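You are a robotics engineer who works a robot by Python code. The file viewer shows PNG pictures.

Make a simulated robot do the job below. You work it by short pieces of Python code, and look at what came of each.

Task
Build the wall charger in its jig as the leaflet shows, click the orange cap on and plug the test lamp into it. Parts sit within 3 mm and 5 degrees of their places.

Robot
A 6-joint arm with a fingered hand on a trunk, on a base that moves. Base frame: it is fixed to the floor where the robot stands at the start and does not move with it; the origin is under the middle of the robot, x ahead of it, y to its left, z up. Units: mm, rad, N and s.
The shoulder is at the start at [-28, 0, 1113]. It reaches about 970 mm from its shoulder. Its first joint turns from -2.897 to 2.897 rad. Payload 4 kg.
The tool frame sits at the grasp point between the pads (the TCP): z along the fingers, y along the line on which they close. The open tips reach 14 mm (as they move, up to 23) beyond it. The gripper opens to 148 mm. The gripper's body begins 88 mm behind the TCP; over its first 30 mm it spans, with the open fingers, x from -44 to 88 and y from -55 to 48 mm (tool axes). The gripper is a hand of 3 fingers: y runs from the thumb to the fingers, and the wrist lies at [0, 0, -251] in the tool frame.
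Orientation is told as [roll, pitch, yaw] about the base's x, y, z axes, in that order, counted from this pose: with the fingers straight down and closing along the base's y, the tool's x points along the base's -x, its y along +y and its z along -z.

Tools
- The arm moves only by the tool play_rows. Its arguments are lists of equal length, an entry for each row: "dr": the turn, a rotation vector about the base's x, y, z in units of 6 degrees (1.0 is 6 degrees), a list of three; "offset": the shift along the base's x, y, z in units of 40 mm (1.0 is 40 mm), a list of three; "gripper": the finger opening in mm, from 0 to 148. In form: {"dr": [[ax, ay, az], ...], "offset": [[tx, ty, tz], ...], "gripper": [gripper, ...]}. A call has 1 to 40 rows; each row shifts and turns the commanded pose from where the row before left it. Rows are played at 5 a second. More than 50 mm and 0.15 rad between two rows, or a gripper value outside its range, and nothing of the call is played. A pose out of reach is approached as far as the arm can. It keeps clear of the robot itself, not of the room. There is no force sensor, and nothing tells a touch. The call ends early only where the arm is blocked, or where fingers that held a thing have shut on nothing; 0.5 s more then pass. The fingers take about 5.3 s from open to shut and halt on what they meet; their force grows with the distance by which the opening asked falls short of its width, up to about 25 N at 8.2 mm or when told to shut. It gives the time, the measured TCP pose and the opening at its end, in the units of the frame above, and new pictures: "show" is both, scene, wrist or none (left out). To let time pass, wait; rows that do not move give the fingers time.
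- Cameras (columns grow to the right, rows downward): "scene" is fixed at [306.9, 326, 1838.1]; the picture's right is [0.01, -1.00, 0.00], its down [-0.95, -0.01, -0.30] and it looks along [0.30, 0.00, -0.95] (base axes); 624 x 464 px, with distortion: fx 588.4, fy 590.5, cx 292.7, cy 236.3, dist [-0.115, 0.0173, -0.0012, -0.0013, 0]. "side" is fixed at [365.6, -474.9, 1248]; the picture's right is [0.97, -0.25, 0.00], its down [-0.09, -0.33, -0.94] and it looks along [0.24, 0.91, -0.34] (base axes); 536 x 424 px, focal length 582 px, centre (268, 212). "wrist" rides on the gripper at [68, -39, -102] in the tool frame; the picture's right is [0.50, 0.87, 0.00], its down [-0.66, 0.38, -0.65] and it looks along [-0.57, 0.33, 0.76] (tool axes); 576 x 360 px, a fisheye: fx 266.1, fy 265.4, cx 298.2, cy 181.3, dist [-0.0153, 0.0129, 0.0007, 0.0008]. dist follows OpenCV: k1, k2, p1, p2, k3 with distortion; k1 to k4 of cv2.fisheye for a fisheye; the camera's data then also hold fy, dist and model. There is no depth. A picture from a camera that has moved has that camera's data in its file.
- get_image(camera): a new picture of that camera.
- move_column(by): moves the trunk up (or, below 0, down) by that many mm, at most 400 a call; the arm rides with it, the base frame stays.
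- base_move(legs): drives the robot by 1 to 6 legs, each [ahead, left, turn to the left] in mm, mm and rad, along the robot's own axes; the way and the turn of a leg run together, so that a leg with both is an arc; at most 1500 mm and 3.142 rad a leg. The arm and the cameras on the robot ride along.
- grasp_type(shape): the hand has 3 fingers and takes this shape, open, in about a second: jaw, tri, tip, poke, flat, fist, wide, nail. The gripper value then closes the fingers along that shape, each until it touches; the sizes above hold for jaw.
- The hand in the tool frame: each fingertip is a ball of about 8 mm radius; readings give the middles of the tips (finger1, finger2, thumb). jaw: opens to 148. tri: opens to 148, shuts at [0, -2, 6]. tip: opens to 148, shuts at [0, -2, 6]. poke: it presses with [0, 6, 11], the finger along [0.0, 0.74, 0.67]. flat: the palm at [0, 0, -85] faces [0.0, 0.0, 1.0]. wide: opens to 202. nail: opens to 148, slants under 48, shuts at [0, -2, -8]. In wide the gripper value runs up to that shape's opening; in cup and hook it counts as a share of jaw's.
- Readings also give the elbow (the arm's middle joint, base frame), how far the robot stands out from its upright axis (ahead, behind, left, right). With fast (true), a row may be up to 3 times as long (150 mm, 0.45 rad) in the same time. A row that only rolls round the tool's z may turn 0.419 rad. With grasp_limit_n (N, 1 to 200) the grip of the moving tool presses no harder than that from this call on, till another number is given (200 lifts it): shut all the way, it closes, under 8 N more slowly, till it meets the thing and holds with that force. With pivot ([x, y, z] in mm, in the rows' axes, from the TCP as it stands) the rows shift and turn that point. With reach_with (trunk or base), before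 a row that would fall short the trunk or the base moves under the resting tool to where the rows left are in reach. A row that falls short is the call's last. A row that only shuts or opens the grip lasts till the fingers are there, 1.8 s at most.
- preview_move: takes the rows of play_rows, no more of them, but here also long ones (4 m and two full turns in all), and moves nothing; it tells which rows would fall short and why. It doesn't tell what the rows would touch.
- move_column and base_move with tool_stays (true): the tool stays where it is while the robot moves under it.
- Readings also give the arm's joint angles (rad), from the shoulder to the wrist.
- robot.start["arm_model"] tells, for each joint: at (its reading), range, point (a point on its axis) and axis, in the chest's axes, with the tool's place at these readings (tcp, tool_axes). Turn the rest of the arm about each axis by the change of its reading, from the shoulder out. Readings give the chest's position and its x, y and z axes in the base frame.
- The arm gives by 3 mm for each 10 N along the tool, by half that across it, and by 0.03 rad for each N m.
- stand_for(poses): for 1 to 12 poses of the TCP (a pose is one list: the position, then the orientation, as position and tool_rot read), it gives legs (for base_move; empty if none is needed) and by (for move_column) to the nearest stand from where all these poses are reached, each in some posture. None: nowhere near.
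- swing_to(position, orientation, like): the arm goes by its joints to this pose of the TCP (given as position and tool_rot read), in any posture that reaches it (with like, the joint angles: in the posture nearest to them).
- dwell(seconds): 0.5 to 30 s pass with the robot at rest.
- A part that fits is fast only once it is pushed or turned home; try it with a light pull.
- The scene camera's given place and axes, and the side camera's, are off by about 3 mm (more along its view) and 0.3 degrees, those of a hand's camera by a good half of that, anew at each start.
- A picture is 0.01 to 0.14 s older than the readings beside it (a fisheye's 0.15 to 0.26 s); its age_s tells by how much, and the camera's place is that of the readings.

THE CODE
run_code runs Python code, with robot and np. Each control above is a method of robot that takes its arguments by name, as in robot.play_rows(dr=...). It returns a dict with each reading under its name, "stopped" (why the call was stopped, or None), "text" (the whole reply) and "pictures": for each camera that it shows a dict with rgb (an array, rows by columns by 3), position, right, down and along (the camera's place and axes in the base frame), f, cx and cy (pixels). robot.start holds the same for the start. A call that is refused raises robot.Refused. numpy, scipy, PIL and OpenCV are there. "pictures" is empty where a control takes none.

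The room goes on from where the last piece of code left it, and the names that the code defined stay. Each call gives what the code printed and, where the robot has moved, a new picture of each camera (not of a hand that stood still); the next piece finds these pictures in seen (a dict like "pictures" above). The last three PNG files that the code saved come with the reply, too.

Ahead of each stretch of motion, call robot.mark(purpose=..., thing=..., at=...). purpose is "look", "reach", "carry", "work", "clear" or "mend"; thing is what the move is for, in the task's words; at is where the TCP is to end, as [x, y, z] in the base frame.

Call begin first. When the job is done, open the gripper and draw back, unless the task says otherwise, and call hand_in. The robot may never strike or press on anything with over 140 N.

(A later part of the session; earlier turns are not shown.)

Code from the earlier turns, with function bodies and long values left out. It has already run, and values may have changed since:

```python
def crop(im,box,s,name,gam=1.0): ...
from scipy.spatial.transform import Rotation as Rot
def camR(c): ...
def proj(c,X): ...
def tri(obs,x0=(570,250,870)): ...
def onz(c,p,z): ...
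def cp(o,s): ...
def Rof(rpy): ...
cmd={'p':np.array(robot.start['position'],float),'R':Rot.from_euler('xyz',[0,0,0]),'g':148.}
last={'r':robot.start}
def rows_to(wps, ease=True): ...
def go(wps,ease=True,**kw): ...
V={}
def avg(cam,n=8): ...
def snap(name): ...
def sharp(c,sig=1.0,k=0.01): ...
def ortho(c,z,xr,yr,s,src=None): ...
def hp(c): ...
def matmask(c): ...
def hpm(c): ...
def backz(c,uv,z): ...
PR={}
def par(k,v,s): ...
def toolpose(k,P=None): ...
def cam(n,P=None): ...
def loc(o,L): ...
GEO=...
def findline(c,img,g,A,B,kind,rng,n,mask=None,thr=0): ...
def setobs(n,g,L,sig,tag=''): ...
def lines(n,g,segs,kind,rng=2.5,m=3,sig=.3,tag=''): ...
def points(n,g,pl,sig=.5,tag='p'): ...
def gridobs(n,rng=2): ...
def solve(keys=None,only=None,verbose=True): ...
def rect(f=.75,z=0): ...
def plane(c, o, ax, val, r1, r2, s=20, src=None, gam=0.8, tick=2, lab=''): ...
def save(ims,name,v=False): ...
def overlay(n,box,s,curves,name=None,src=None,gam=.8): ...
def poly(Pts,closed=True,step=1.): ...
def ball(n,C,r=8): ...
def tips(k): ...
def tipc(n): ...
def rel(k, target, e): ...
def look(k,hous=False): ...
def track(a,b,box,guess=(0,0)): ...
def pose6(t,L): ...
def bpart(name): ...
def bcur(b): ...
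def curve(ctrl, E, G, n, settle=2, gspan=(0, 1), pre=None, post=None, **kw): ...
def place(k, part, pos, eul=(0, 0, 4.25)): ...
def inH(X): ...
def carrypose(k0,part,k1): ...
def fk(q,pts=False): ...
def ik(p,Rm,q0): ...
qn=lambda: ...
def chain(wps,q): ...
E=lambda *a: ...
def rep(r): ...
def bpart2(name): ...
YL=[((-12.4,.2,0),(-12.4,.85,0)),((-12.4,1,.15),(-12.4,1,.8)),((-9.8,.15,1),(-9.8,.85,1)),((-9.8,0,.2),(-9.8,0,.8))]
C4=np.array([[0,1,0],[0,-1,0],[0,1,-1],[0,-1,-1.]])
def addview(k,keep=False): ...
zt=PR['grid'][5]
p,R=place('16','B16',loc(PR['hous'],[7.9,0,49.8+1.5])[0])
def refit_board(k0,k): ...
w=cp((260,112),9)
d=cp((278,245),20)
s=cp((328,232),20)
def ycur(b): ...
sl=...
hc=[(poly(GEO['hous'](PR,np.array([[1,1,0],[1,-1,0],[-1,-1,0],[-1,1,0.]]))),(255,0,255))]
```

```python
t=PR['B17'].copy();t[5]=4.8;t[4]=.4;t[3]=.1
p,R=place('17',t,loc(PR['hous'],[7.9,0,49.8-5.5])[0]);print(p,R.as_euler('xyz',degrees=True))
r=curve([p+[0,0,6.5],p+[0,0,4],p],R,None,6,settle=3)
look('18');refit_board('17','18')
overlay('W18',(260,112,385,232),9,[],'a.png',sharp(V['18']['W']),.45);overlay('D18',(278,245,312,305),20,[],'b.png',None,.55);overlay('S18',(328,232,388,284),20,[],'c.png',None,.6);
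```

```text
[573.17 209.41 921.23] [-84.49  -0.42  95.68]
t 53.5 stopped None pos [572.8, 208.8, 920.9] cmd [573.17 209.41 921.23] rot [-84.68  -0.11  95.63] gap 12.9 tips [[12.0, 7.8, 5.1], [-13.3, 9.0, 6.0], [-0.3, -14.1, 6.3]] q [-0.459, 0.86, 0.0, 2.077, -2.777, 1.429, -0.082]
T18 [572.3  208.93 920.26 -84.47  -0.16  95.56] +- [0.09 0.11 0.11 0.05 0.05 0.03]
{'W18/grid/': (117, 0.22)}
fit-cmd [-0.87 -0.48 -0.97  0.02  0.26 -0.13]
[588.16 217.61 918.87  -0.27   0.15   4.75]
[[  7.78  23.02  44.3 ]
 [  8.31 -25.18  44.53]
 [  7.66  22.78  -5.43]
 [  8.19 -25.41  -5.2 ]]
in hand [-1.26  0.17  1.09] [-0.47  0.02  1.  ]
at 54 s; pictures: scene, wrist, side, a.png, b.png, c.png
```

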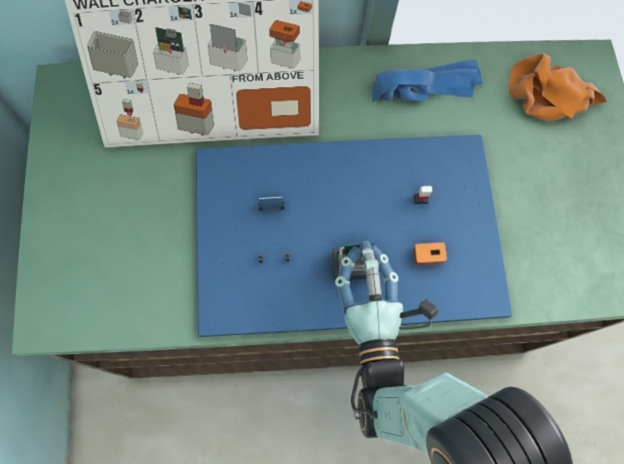

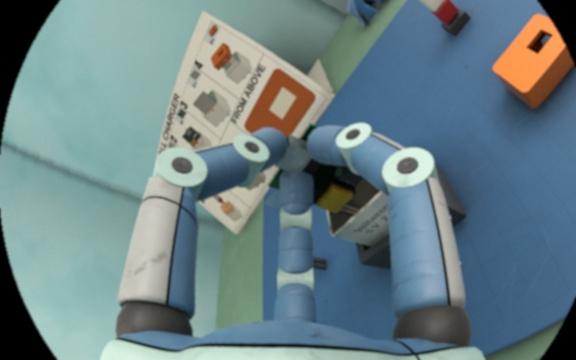

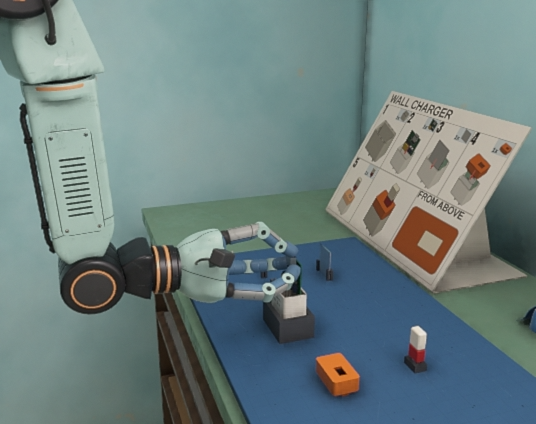

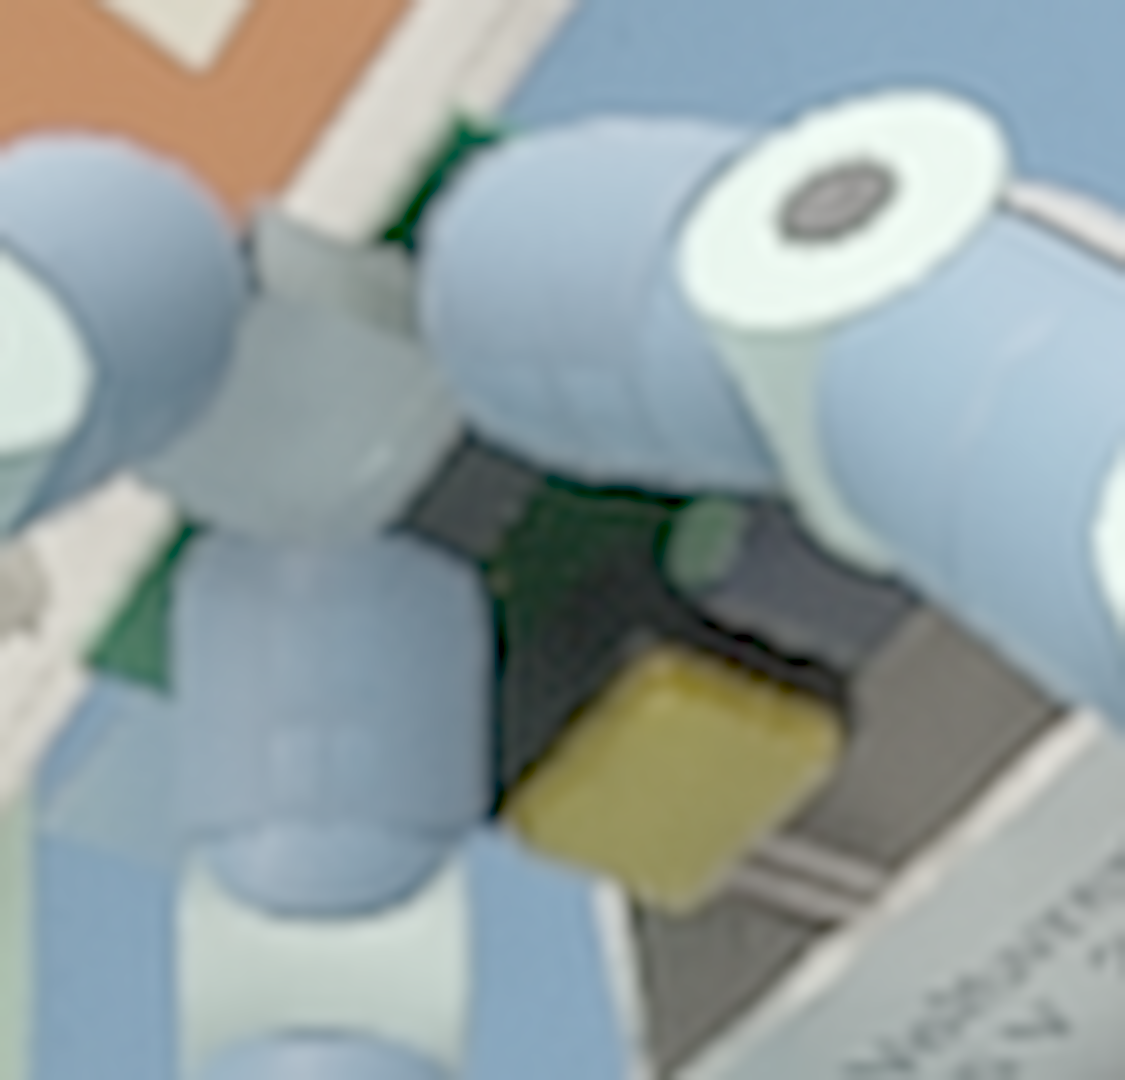

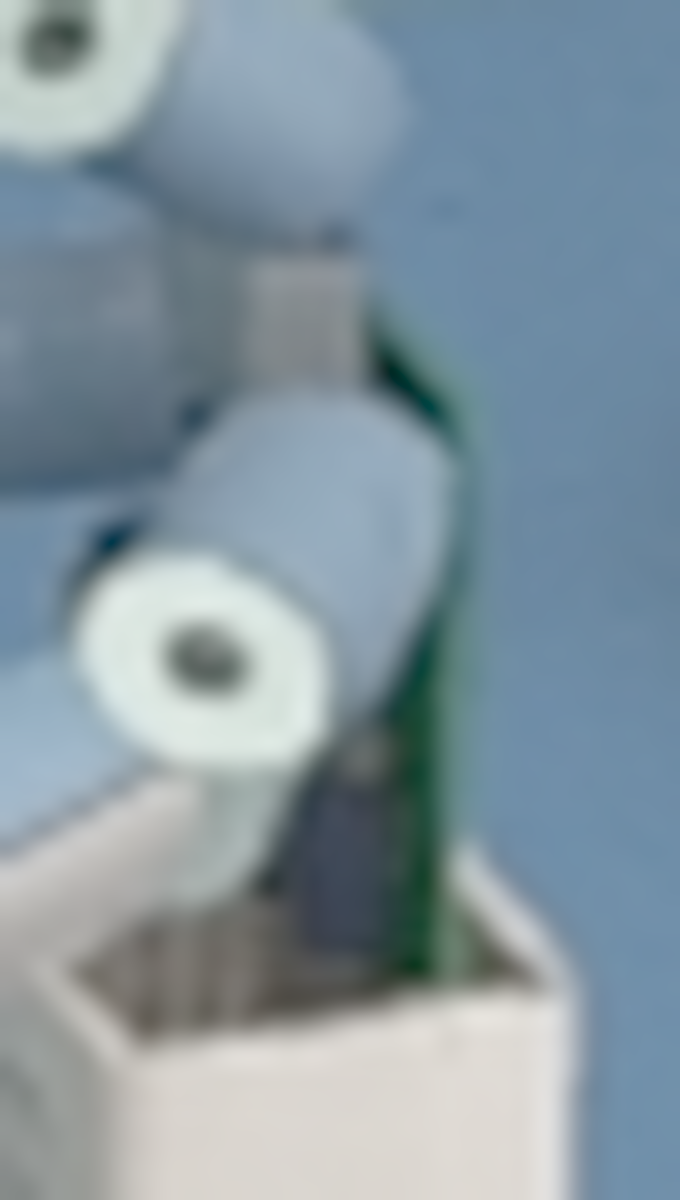

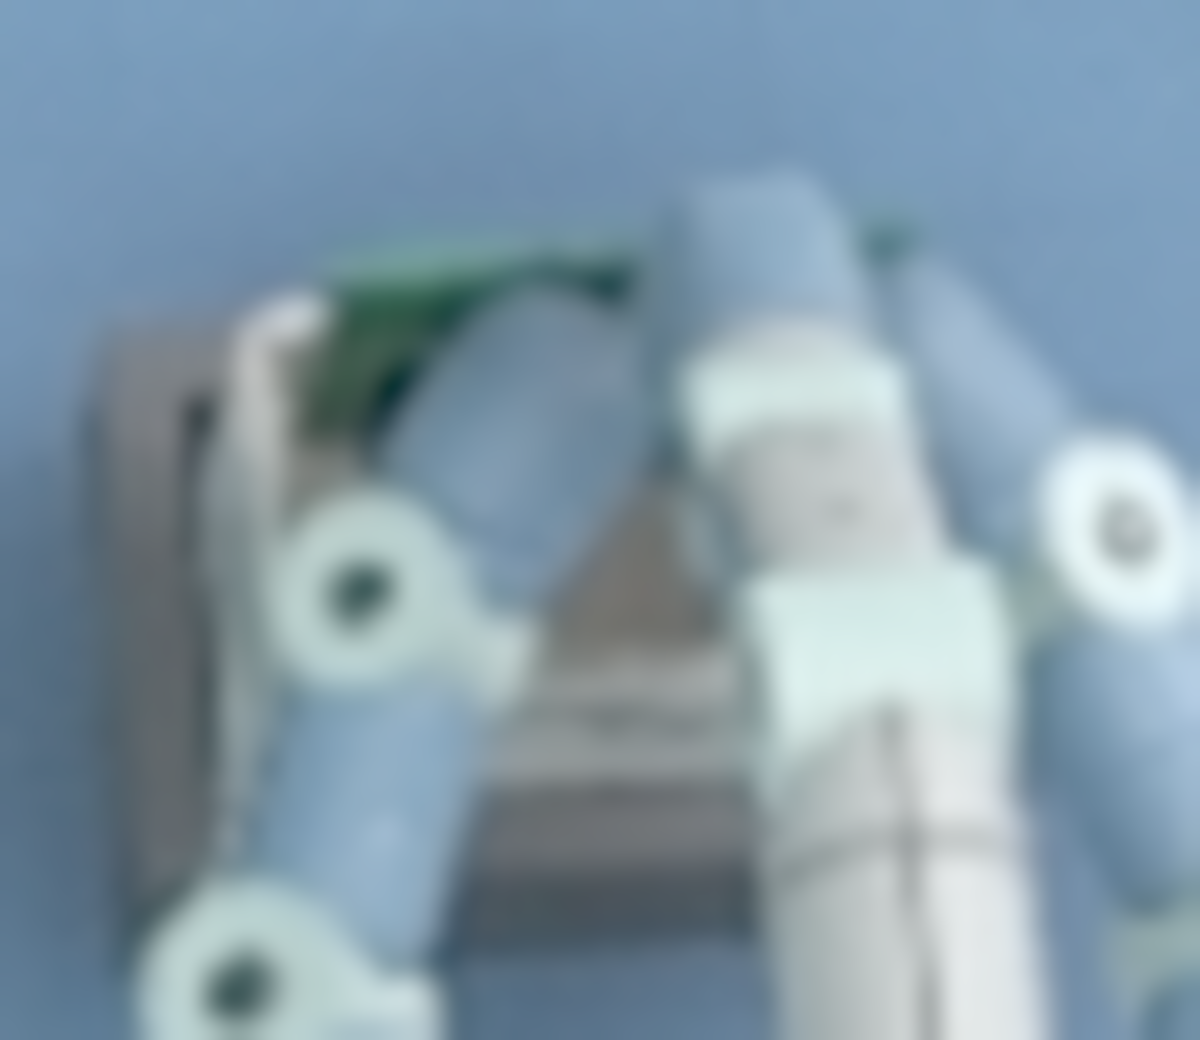

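```python
print('housing shift in side',track(V['17']['D'],V['18']['D'],(281,298,310,316)))
HOUS0=PR['hous'].copy()
def hpart(k):
    par('H'+k,HOUS0[:4],[.7,.7,.6,.1]);GEO['H'+k]=lambda P,U:loc(P['H'+k],U*[HOUS0[4],HOUS0[5],1])
def inHk(k,X):
    h=PR['H'+k];return Rot.from_euler('z',-h[2],degrees=True).apply(np.array(X)-[h[0],h[1],h[3]])
for k in('17','18'):
    hpart(k);lines('W'+k,'H'+k,[((-1,.85,0),(-1,-.1,0)),((-.8,1,0),(0,1,0))],'+',2,sig=.25);lines('D'+k,'H'+k,[((-.8,-1,0),(.3,-1,0)),((1,-.85,0),(1,-.3,0))],'+',1.5,sig=.25);lines('S'+k,'H'+k,[((.3,1,0),(.8,1,0))],'+',1.5,2,sig=.25)
    solve(['H'+k],lambda o:o[1]=='H'+k)
w=cp((260,112),9);d=cp((278,245),20);s=cp((328,232),20)
points('W18','B18e',[((-.8,1,0),w(80,667)),((.8,-1,0),w(457,100))],.4);points('W18','B18c',[((0,0,0),w(704,547))],.8)
points('D18','B18e',[((0,-1,0),d(472,412))],.4)
setobs('D18','B18e',[(np.array([0,-1,-t]),np.array(d(*p)),np.array([1,.04])) for t,p in [(.45,(460,700)),(.82,(454,940))]],.2,'l')
points('S18','B18e',[((0,1,0),s(326,282)),((0,-1,0),s(915,225))],.35)
solve(['B18'],lambda o:o[1][:3]=='B18',False);lines('W18','B18y',YL[:2],'e',2.5,2);solve(['B18'],lambda o:o[1][:3]=='B18')
print(inHk('18',GEO['B18e'](PR,C4)));print(inHk('18',tips('18')))
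```

```text
housing shift in side [0.22 0.13 1.  ]
H17 [580.24 218.16   4.06 874.45] +- [0.13 0.16 0.38 0.09]
{'W17/H17/+': (6, 0.12), 'D17/H17/+': (6, 0.24), 'S17/H17/+': (2, 0.16)}
H18 [580.44 217.75   3.82 874.46] +- [0.13 0.16 0.38 0.09]
{'W18/H18/+': (6, 0.12), 'D18/H18/+': (6, 0.24), 'S18/H18/+': (2, 0.15)}
B18 [588.08 217.76 919.09  -0.     0.34   5.17] +- [0.28 0.23 0.18 0.31 0.44 0.39]
{'W18/B18e/p': (4, 0.07), 'W18/B18c/p': (2, 0.84), 'D18/B18e/p': (2, 0.25), 'D18/B18e/l': (2, 0.06), 'S18/B18e/p': (4, 0.35), 'W18/B18y/e': (3, 0.2)}
[[  7.05  23.59  44.63]
 [  8.19 -24.59  44.63]
 [  6.76  23.59  -5.1 ]
 [  7.9  -24.6   -5.1 ]]
[[ -4.03 -20.08  37.46]
 [ -4.02   5.23  36.25]
 [ -1.11  -7.75  59.18]]
at 54 s; pictures: none, as the robot has not moved
```

```python
t=PR['B18'].copy();t[5]=4.7;t[4]=.25
p,R=place('18',t,loc(PR['H18'],[7.85,0.1,49.8-13])[0],(0,0,4.1));print(p,R.as_euler('xyz',degrees=True))
r=curve([p+[0,0,7.5],p+[0,0,4],p],R,None,6,settle=3)
look('19');refit_board('18','19')
overlay('W19',(260,112,385,242),8,[],'a.png',sharp(V['19']['W']),.45);overlay('D19',(258,245,318,315),16,[],'b.png',None,.55);
print('housing shift in side',track(V['18']['D'],V['19']['D'],(285,302,310,316)))
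```

```text
[573.26 210.19 913.33] [-84.74  -0.42  95.08]
t 55.4 stopped None pos [571.5, 209.2, 913.6] cmd [573.26 210.19 913.33] rot [-85.08  -0.17  95.23] gap 12.9 tips [[12.0, 7.8, 5.1], [-13.3, 9.0, 6.0], [-0.3, -14.1, 6.3]] q [-0.466, 0.888, 0.0, 2.061, -2.763, 1.449, -0.08]
T19 [572.13 210.18 912.76 -84.95  -0.13  95.07] +- [0.09 0.11 0.12 0.05 0.06 0.03]
{'W19/grid/': (109, 0.24)}
fit-cmd [-1.13 -0.   -0.57 -0.22  0.29 -0.01]
[588.   218.88 911.72  -0.02  -0.16   4.69]
[[  7.74  24.31  37.25]
 [  8.21 -23.89  37.27]
 [  7.88  24.29 -12.47]
 [  8.35 -23.91 -12.45]]
in hand [ 0.67 -0.58  1.11] [-0.08 -0.02  0.99]
housing shift in side [ 0.02 -0.01  1.04]
at 55 s; pictures: scene, wrist, side, a.png, b.png
```

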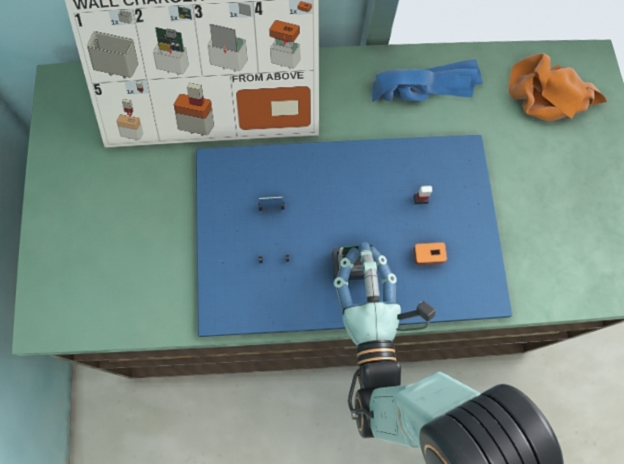

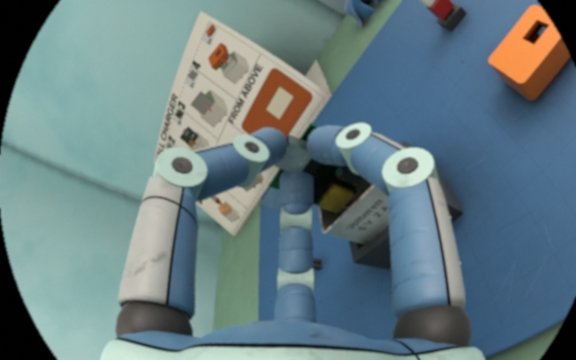

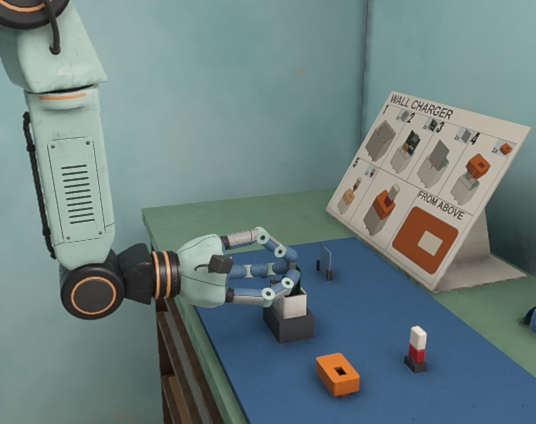

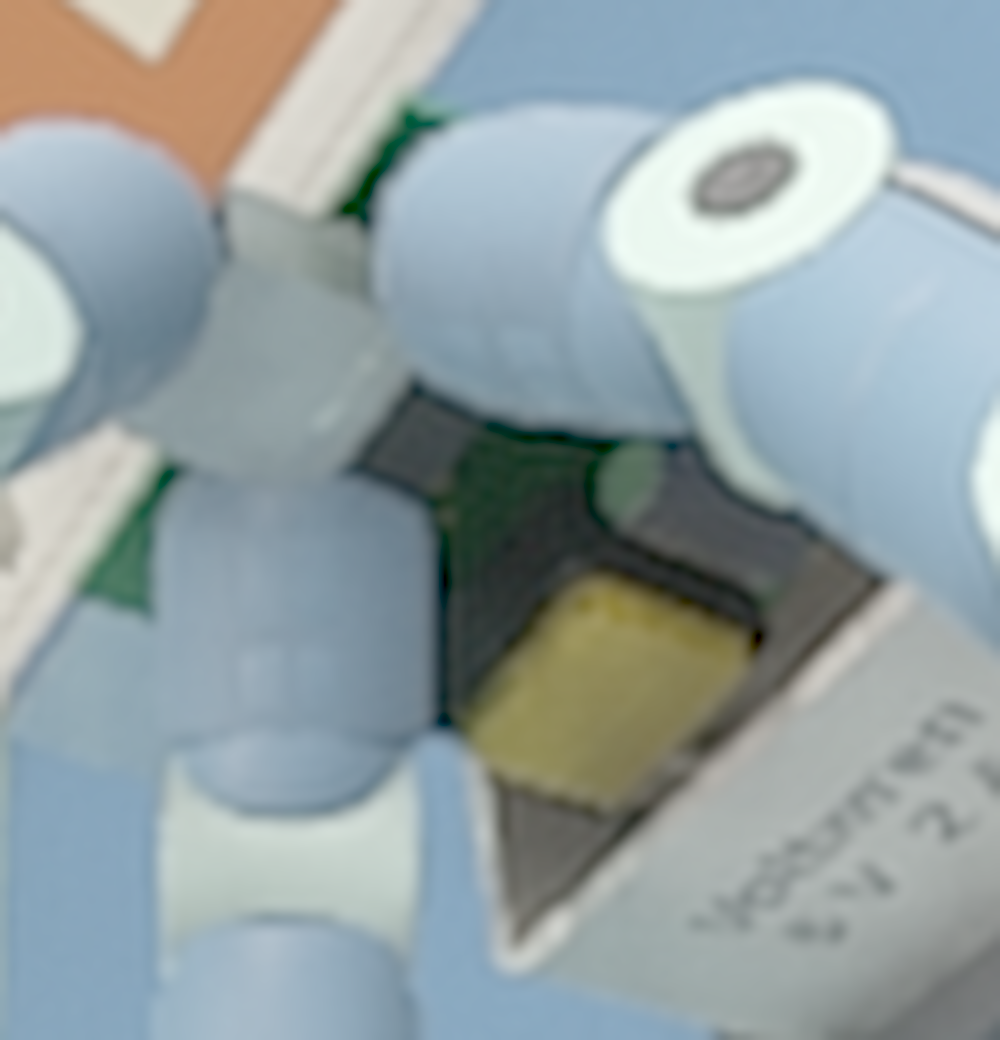

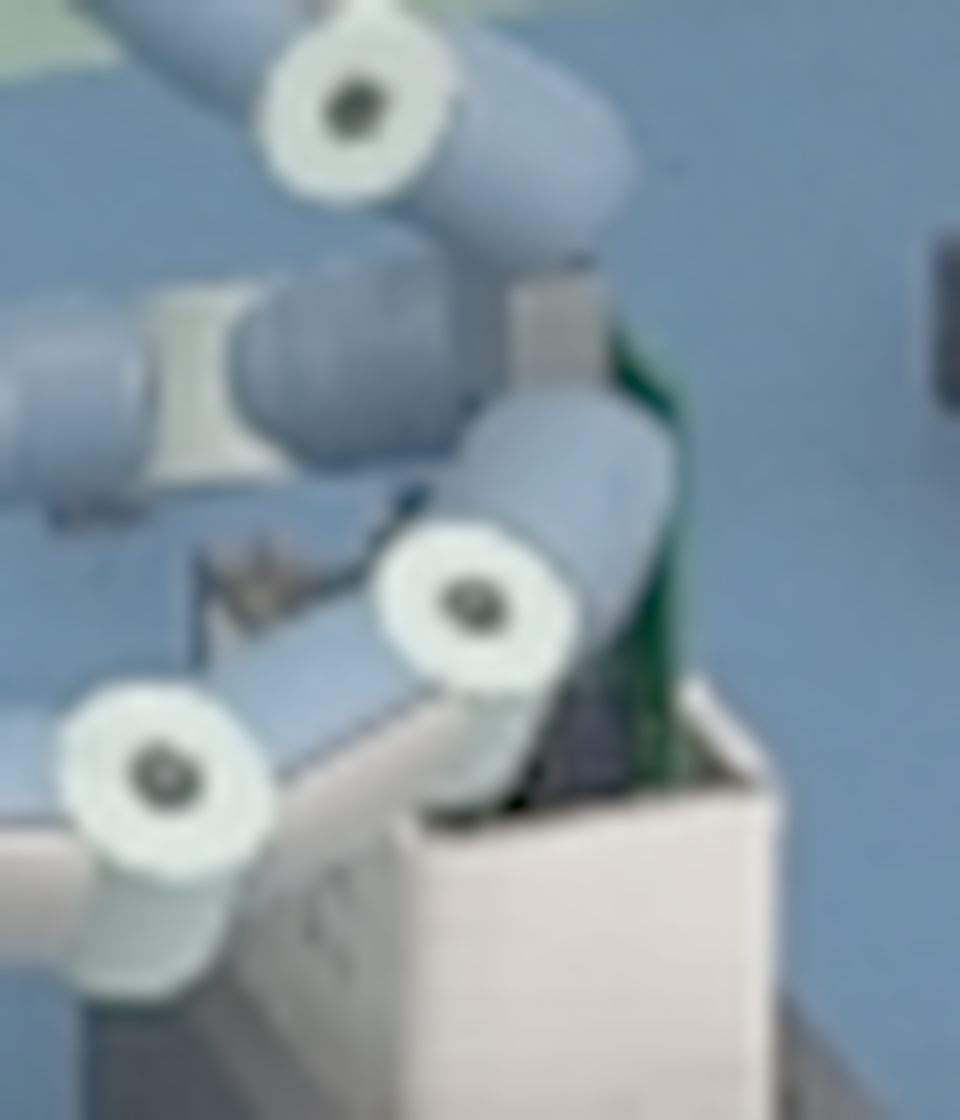

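```python
r=curve([cmd['p']+[0,-.2,-9.5]],None,None,6,settle=2)
look('20');refit_board('19','20')
overlay('W20',(260,112,385,242),8,[],'a.png',sharp(V['20']['W']),.45);overlay('D20',(258,250,318,320),16,[],'b.png',None,.55);
print(inHk('18',tips('20')))
```

```text
t 57.1 stopped None pos [572.5, 209.8, 903.3] cmd [573.26 209.99 903.83] rot [-85.08  -0.17  95.23] gap 12.9 tips [[12.0, 7.8, 5.1], [-13.3, 9.0, 6.0], [-0.3, -14.1, 6.3]] q [-0.464, 0.913, 0.0, 2.047, -2.766, 1.459, -0.077]
T20 [572.35 209.74 903.53 -84.96  -0.13  95.08] +- [0.08 0.11 0.11 0.05 0.06 0.03]
{'W20/grid/': (107, 0.25)}
fit-cmd [-0.91 -0.24 -0.31 -0.22  0.29 -0.  ]
[588.21 218.43 902.5   -0.02  -0.16   4.7 ]
[[  7.92  23.84  28.04]
 [  8.4  -24.36  28.05]
 [  8.06  23.83 -21.69]
 [  8.54 -24.37 -21.67]]
in hand [-2.58 -1.32  1.41] [-0.01  0.    1.  ]
[[ -3.95 -19.33  20.77]
 [ -3.72   5.99  19.56]
 [ -1.11  -7.02  42.51]]
at 57 s; pictures: scene, wrist, side, a.png, b.png
```

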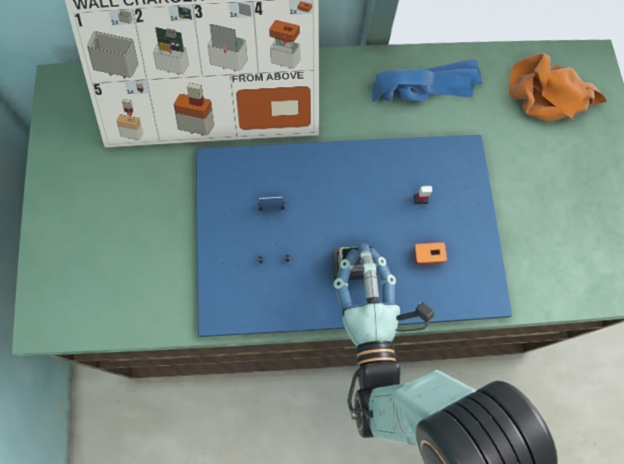

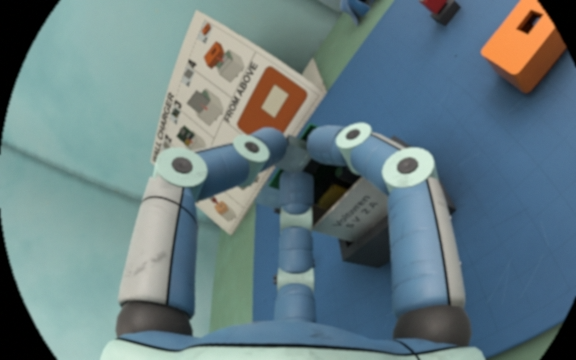

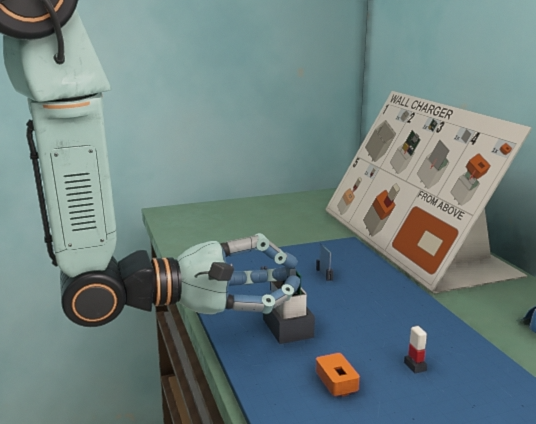

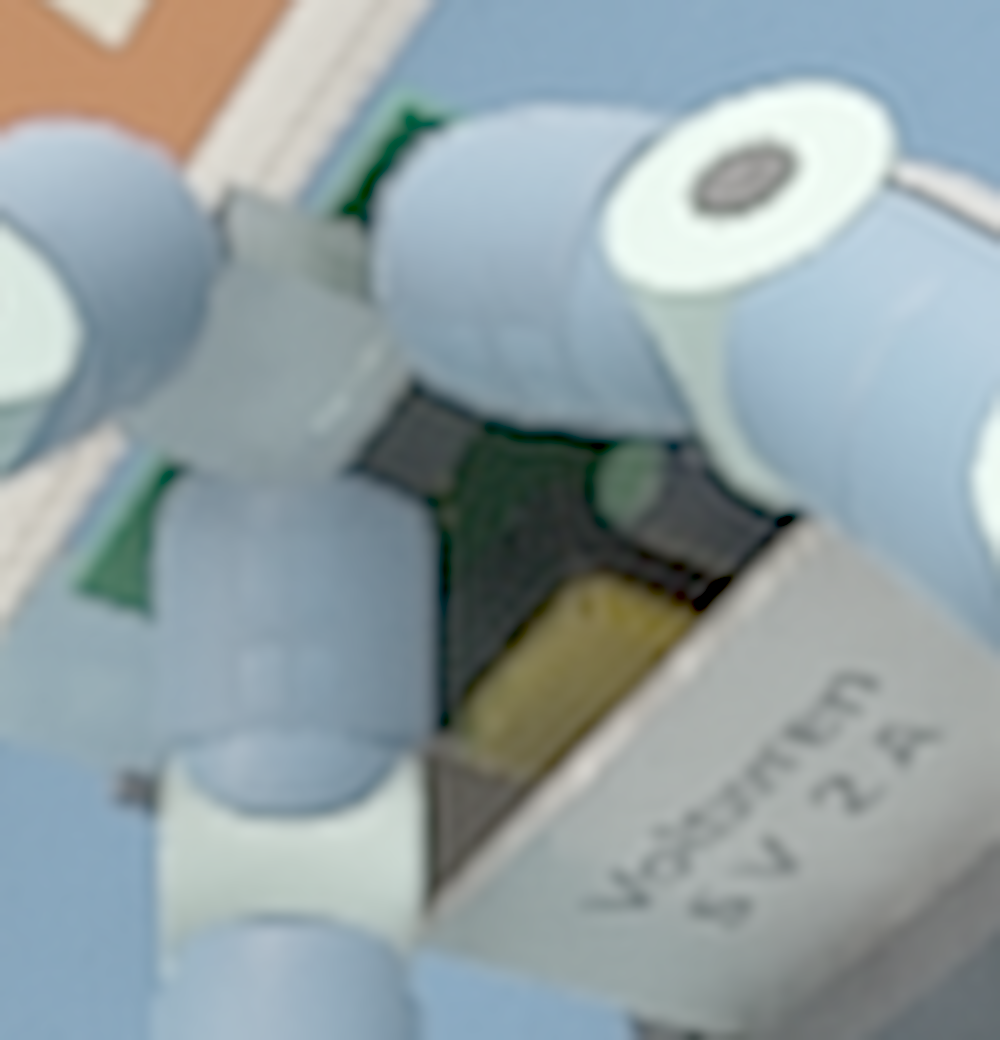

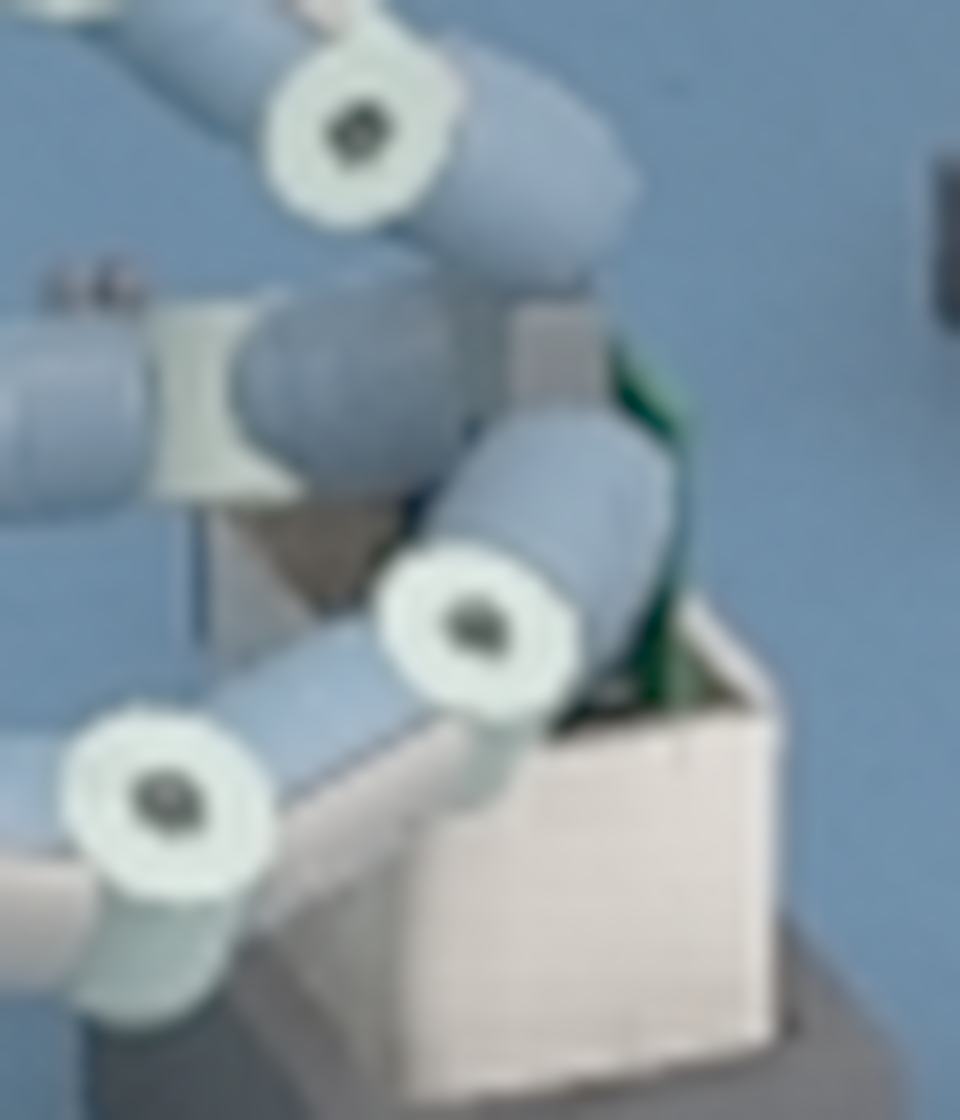

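```python
robot.mark(purpose='clear',thing='circuit board',at=cmd['p'].tolist())
p=cmd['p'].copy();cmd['g']=14.
r=go([(p,None,26,3),(p,None,26,3)],ease=False)
look('21')
overlay('W21',(260,112,385,242),8,[],'a.png',sharp(V['21']['W']),.45);overlay('D21',(258,250,318,320),16,[],'b.png',None,.55);
print(inHk('18',tips('21')))
```

```text
t 59.3 stopped None pos [572.5, 209.8, 903.4] cmd [573.26 209.99 903.83] rot [-85.08  -0.17  95.23] gap 25.8 tips [[17.7, 10.5, 6.4], [-17.2, 10.1, 6.0], [-0.1, -21.2, 5.9]] q [-0.464, 0.913, 0.0, 2.047, -2.766, 1.459, -0.077]
T21 [572.32 209.63 903.69 -84.96  -0.17  95.06] +- [0.08 0.1  0.11 0.05 0.06 0.03]
{'W21/grid/': (101, 0.24)}
fit-cmd [-0.94 -0.35 -0.14 -0.23  0.25 -0.02]
[[ -2.8  -25.11  18.16]
 [ -3.92   9.77  18.69]
 [ -0.9   -7.36  49.83]]
at 59 s; pictures: scene, wrist, side, a.png, b.png
```

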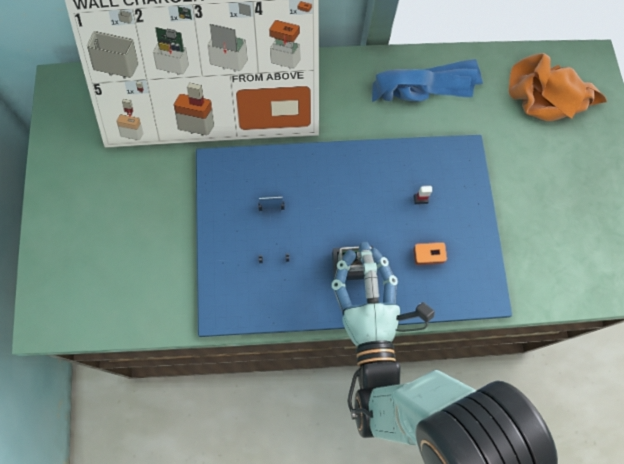

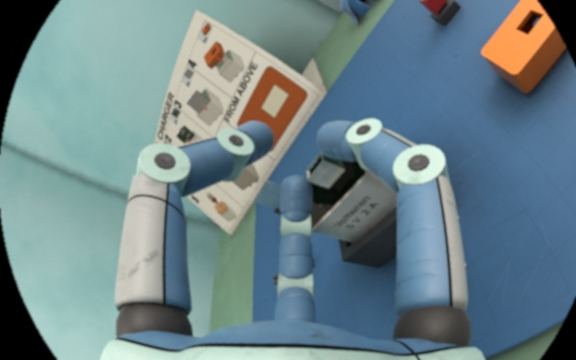

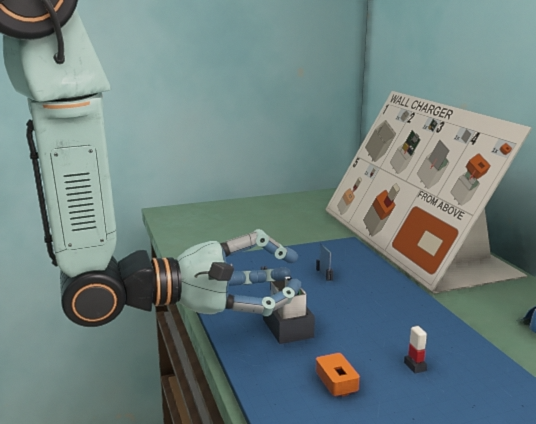

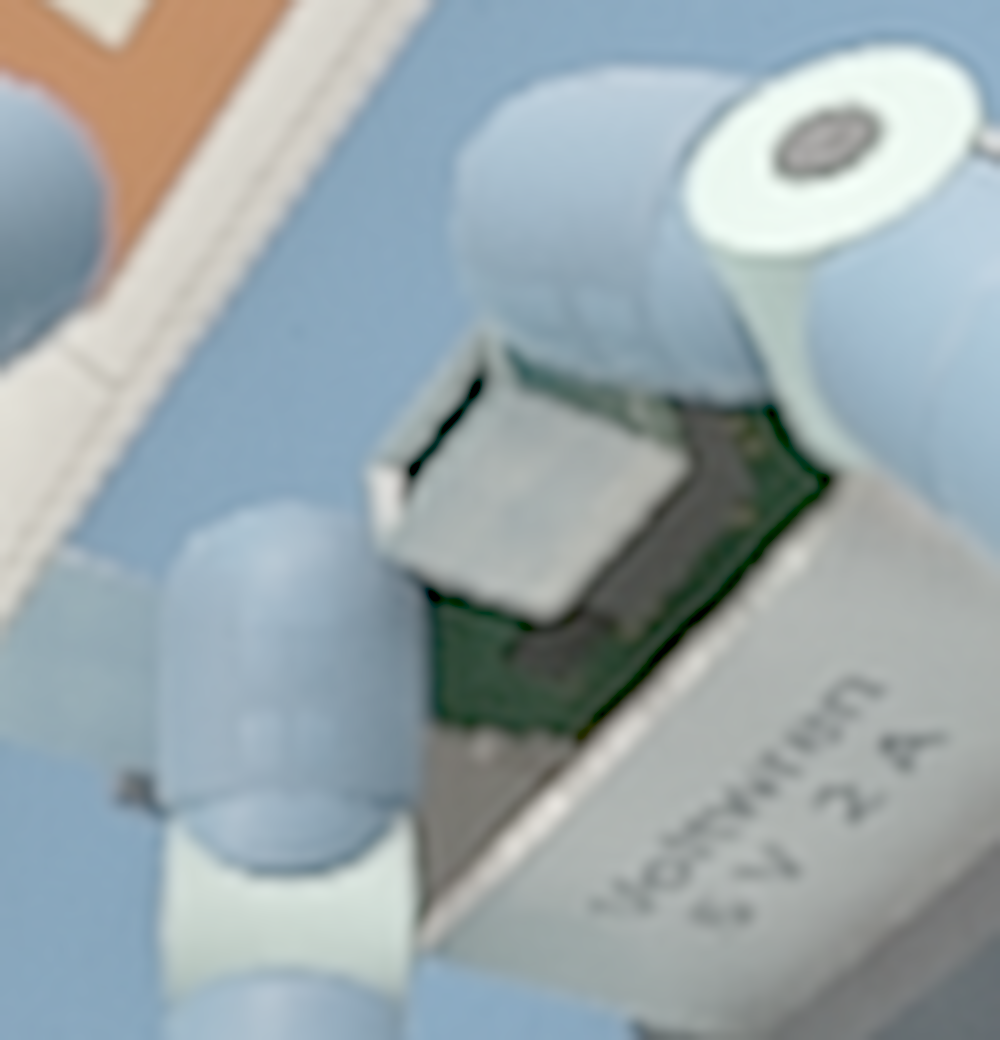

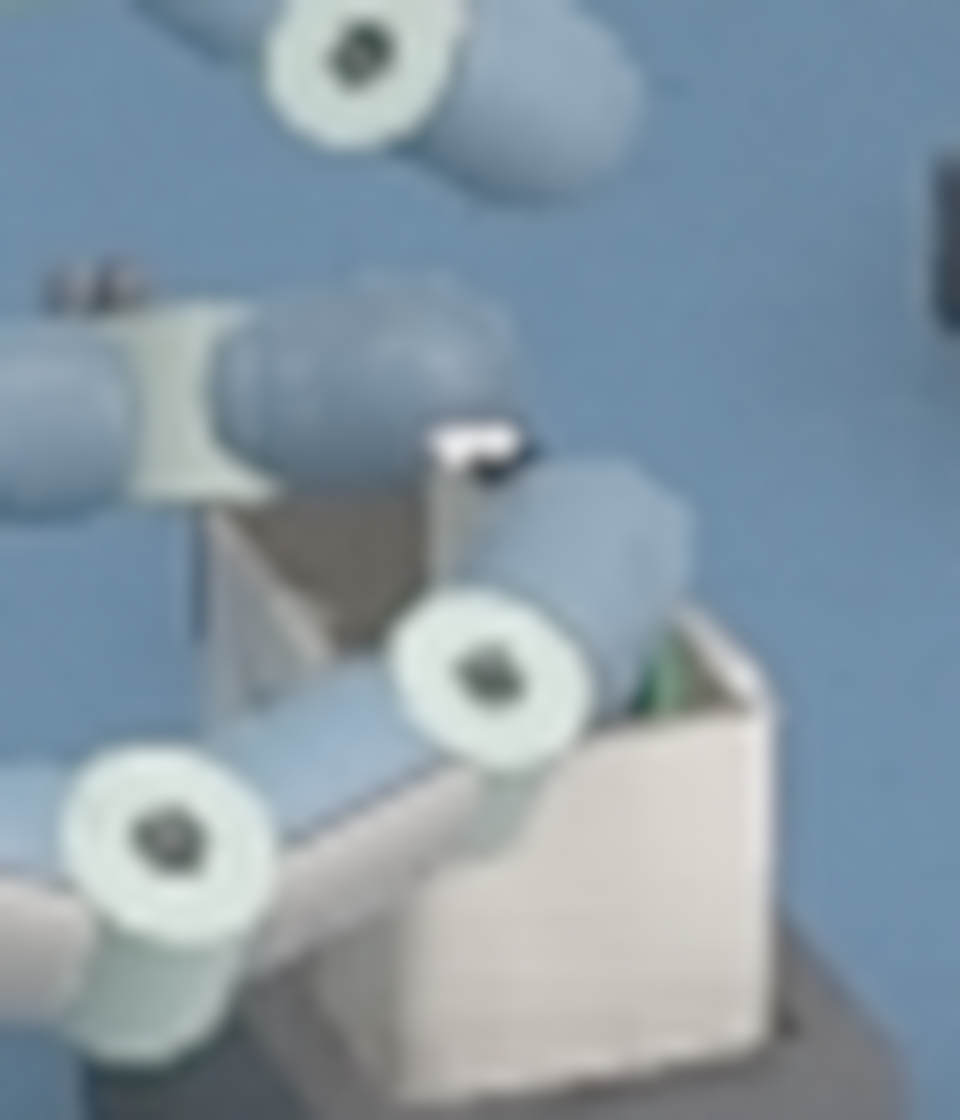

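```python
w=cp((260,112),8);d=cp((258,250),16)
X,rr=tri([(cam('W21'),w(385,505)),(cam('D21'),d(476,444))]);print(inH(X),rr)
# rib feet from the close views
w=cp((150,40),4);w2=cp((200,60),6);w3=cp((200,40),6)
X,rr=tri([(cam('W10'),w(473,127)),(cam('W12'),w2(358,18)),(cam('W11'),w3(395,38)),(cam('W8'),cp((275,0),10)(425,403))]);print('rib foot',inH(X),rr)
print(PR['plate'],zt)
Pl=PR['plate']
save([plane(cam(n),Pl,'x',0,(-30,30),(-56,6),8,None,.6,tick=4,lab=n) for n in('W1','W7','W9')],'a.png')
save([plane(cam('W7'),Pl,'z',0,(-10,10),(-26,26),16,None,.8),plane(cam('D0'),Pl,'y',-20.5,(-12,12),(-54,6),14,None,.6),plane(cam('W12'),PR['hous'],'z',-8,(-18,14),(12,30),24,None,1.2)],'b.png')
```

```text
[-1.81 -1.32 16.88] [ 0.03  0.01  0.01 -0.07]
rib foot [ -7.72  18.29 -39.82] [ 0.56 -0.83  0.01  0.09 -1.09  0.15  0.05  1.25]
[689.8  367.67   4.22 860.43  20.54] 810.3541165840035
at 59 s; pictures: a.png, b.png
```

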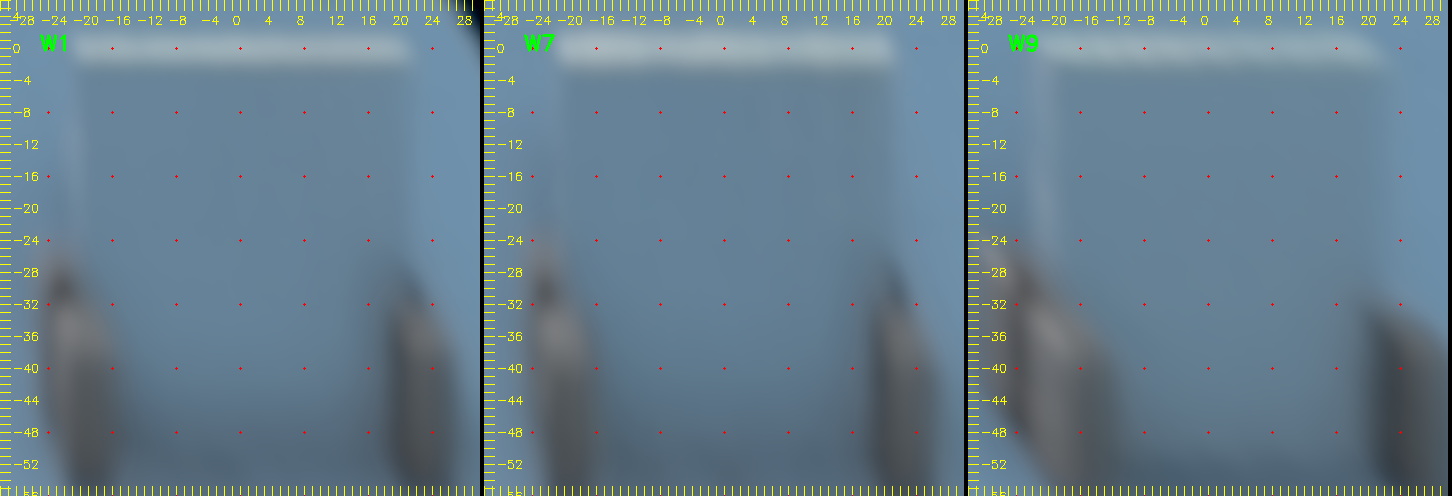

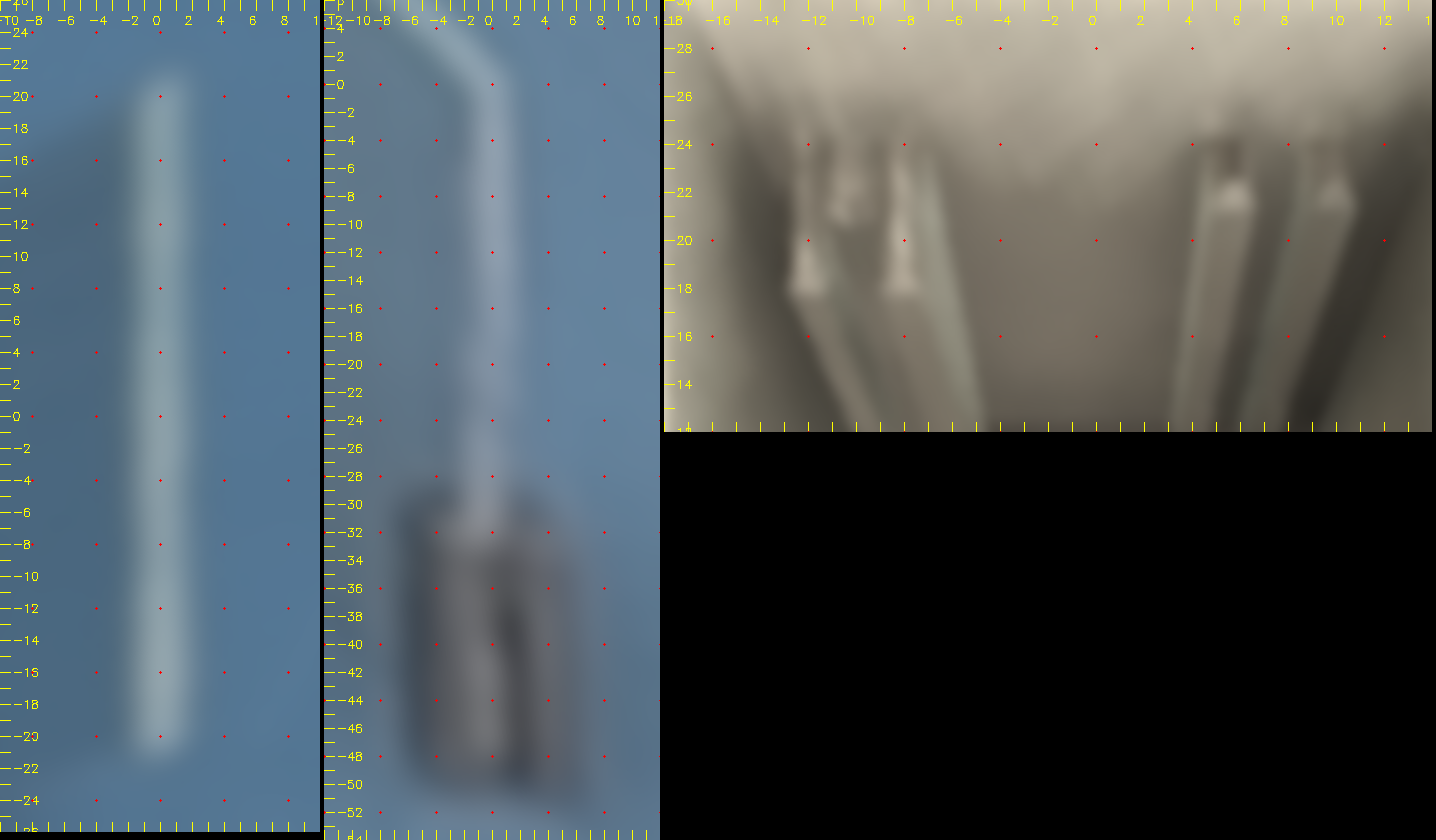

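```python
Hh=PR['hous']
for n in('W1','W7','W8','W9','W10'): print(n,inH(cam(n)['position']))
def stretch(im):
    a=im.astype(float);return im
save([plane(cam(n),Hh,'z',-40,(-20,20),(-30,30),10,None,g,tick=4,lab=n) for n,g in(('W1',.6),('W7',.8),('W8',1.),('W10',1.3))],'a.png')
```

```text
W1 [-47.03  50.68 164.03]
W7 [-24.32  77.97 174.67]
W8 [ 26.16  10.41 130.56]
W9 [  0.19 -17.79 128.43]
W10 [ -1.11 -12.25  55.04]
at 59 s; pictures: a.png
```

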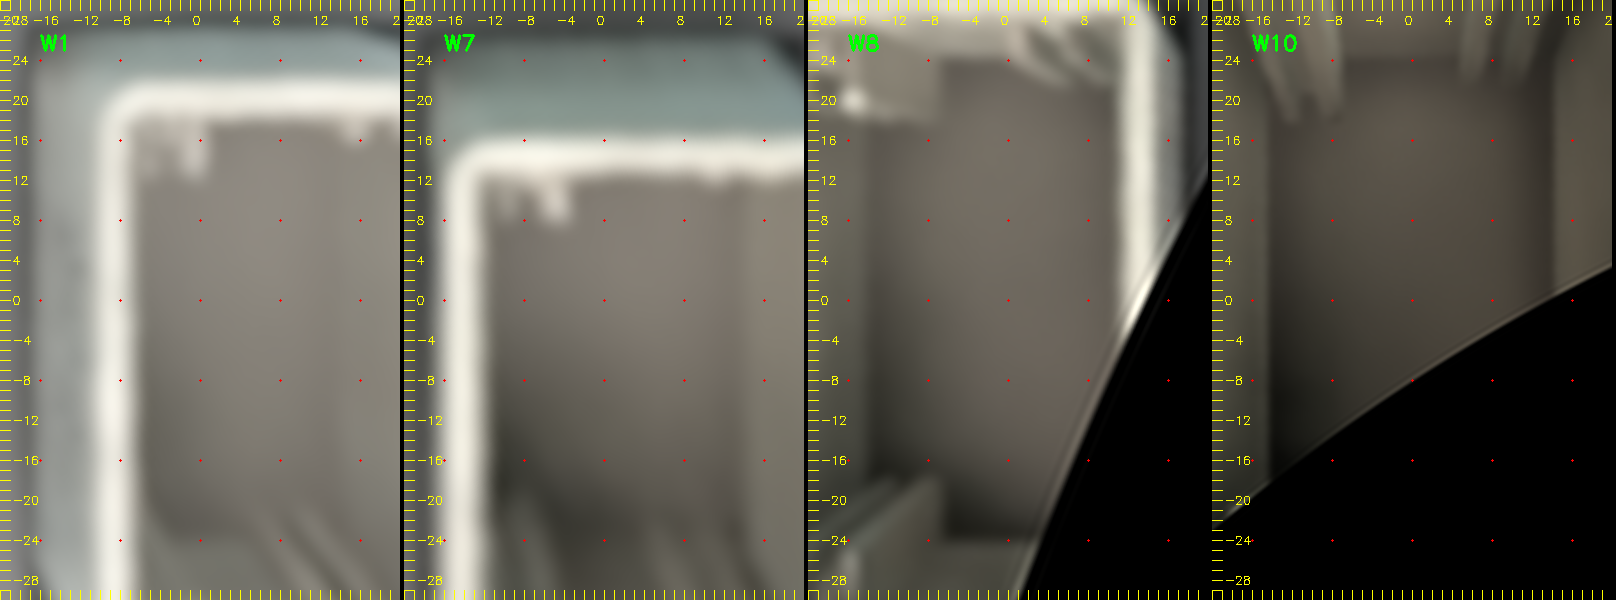

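```python
y1=np.radians(94.25);y2=np.radians(-85.75)
poses=[[686,376,860,0,0,y1],[686,376,935,0,0,y1],[567,226,940,0,0,y1],[567,226,900,0,0,y1],[600,79,832,0,0,y1],[710,88,860,0,0,y1],[710,88,930,0,0,y1],[580,210,950,0,0,y1]]
print(robot.stand_for(poses=poses)['text'])
for by in ([690,376,860],[690,376,930],[710,88,860],[710,88,930]): print(np.linalg.norm(np.array(by)+[0,0,251]-[-28,0,1113]))
print(np.linalg.norm(np.diff(fk(qn(),True)[[1,2,4]],axis=0),axis=1))
print(last['r']['text'])
save([overlay('W3',(0,0,200,200),4,[]),overlay('W11',(376,0,576,300),3,[])],'a.png')
```

```text
legs: [[150.0, 150.0, 0.0], [0.0, 0.0, -0.262]]
by: 0.0
810.4961443461652
813.3412567920061
743.2307851535753
746.332365638795
[376.35 347.68]
time: 59.3
position: [572.5, 209.8, 903.4]
tool_rot: [-1.485, -0.003, 1.662]
finger_gap: 25.8
shape: jaw
fingertips: [[17.7, 10.5, 6.4], [-17.2, 10.1, 6.0], [-0.1, -21.2, 5.9]]
joint angles: [-0.464, 0.913, 0.0, 2.047, -2.766, 1.459, -0.077]
elbow: [284.5, 143.4, 1269.2]
joints allow a turn about the tool's z of: [2.967, -2.793]
trunk travel left (down, up): [-263.0, 54.0]
robot x, y, heading: [-0.6, -3.2, -0.004]
stands out: [592.0, 286.0, 336.0, 260.0]
chest position: [-56.9, -0.4, 1116.5]
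chest axes: [[0.9896, 0.0, -0.1436], [0.0, 1.0, 0.0], [0.1436, 0.0, 0.9896]]
at 59 s; pictures: scene, wrist, side, a.png
```

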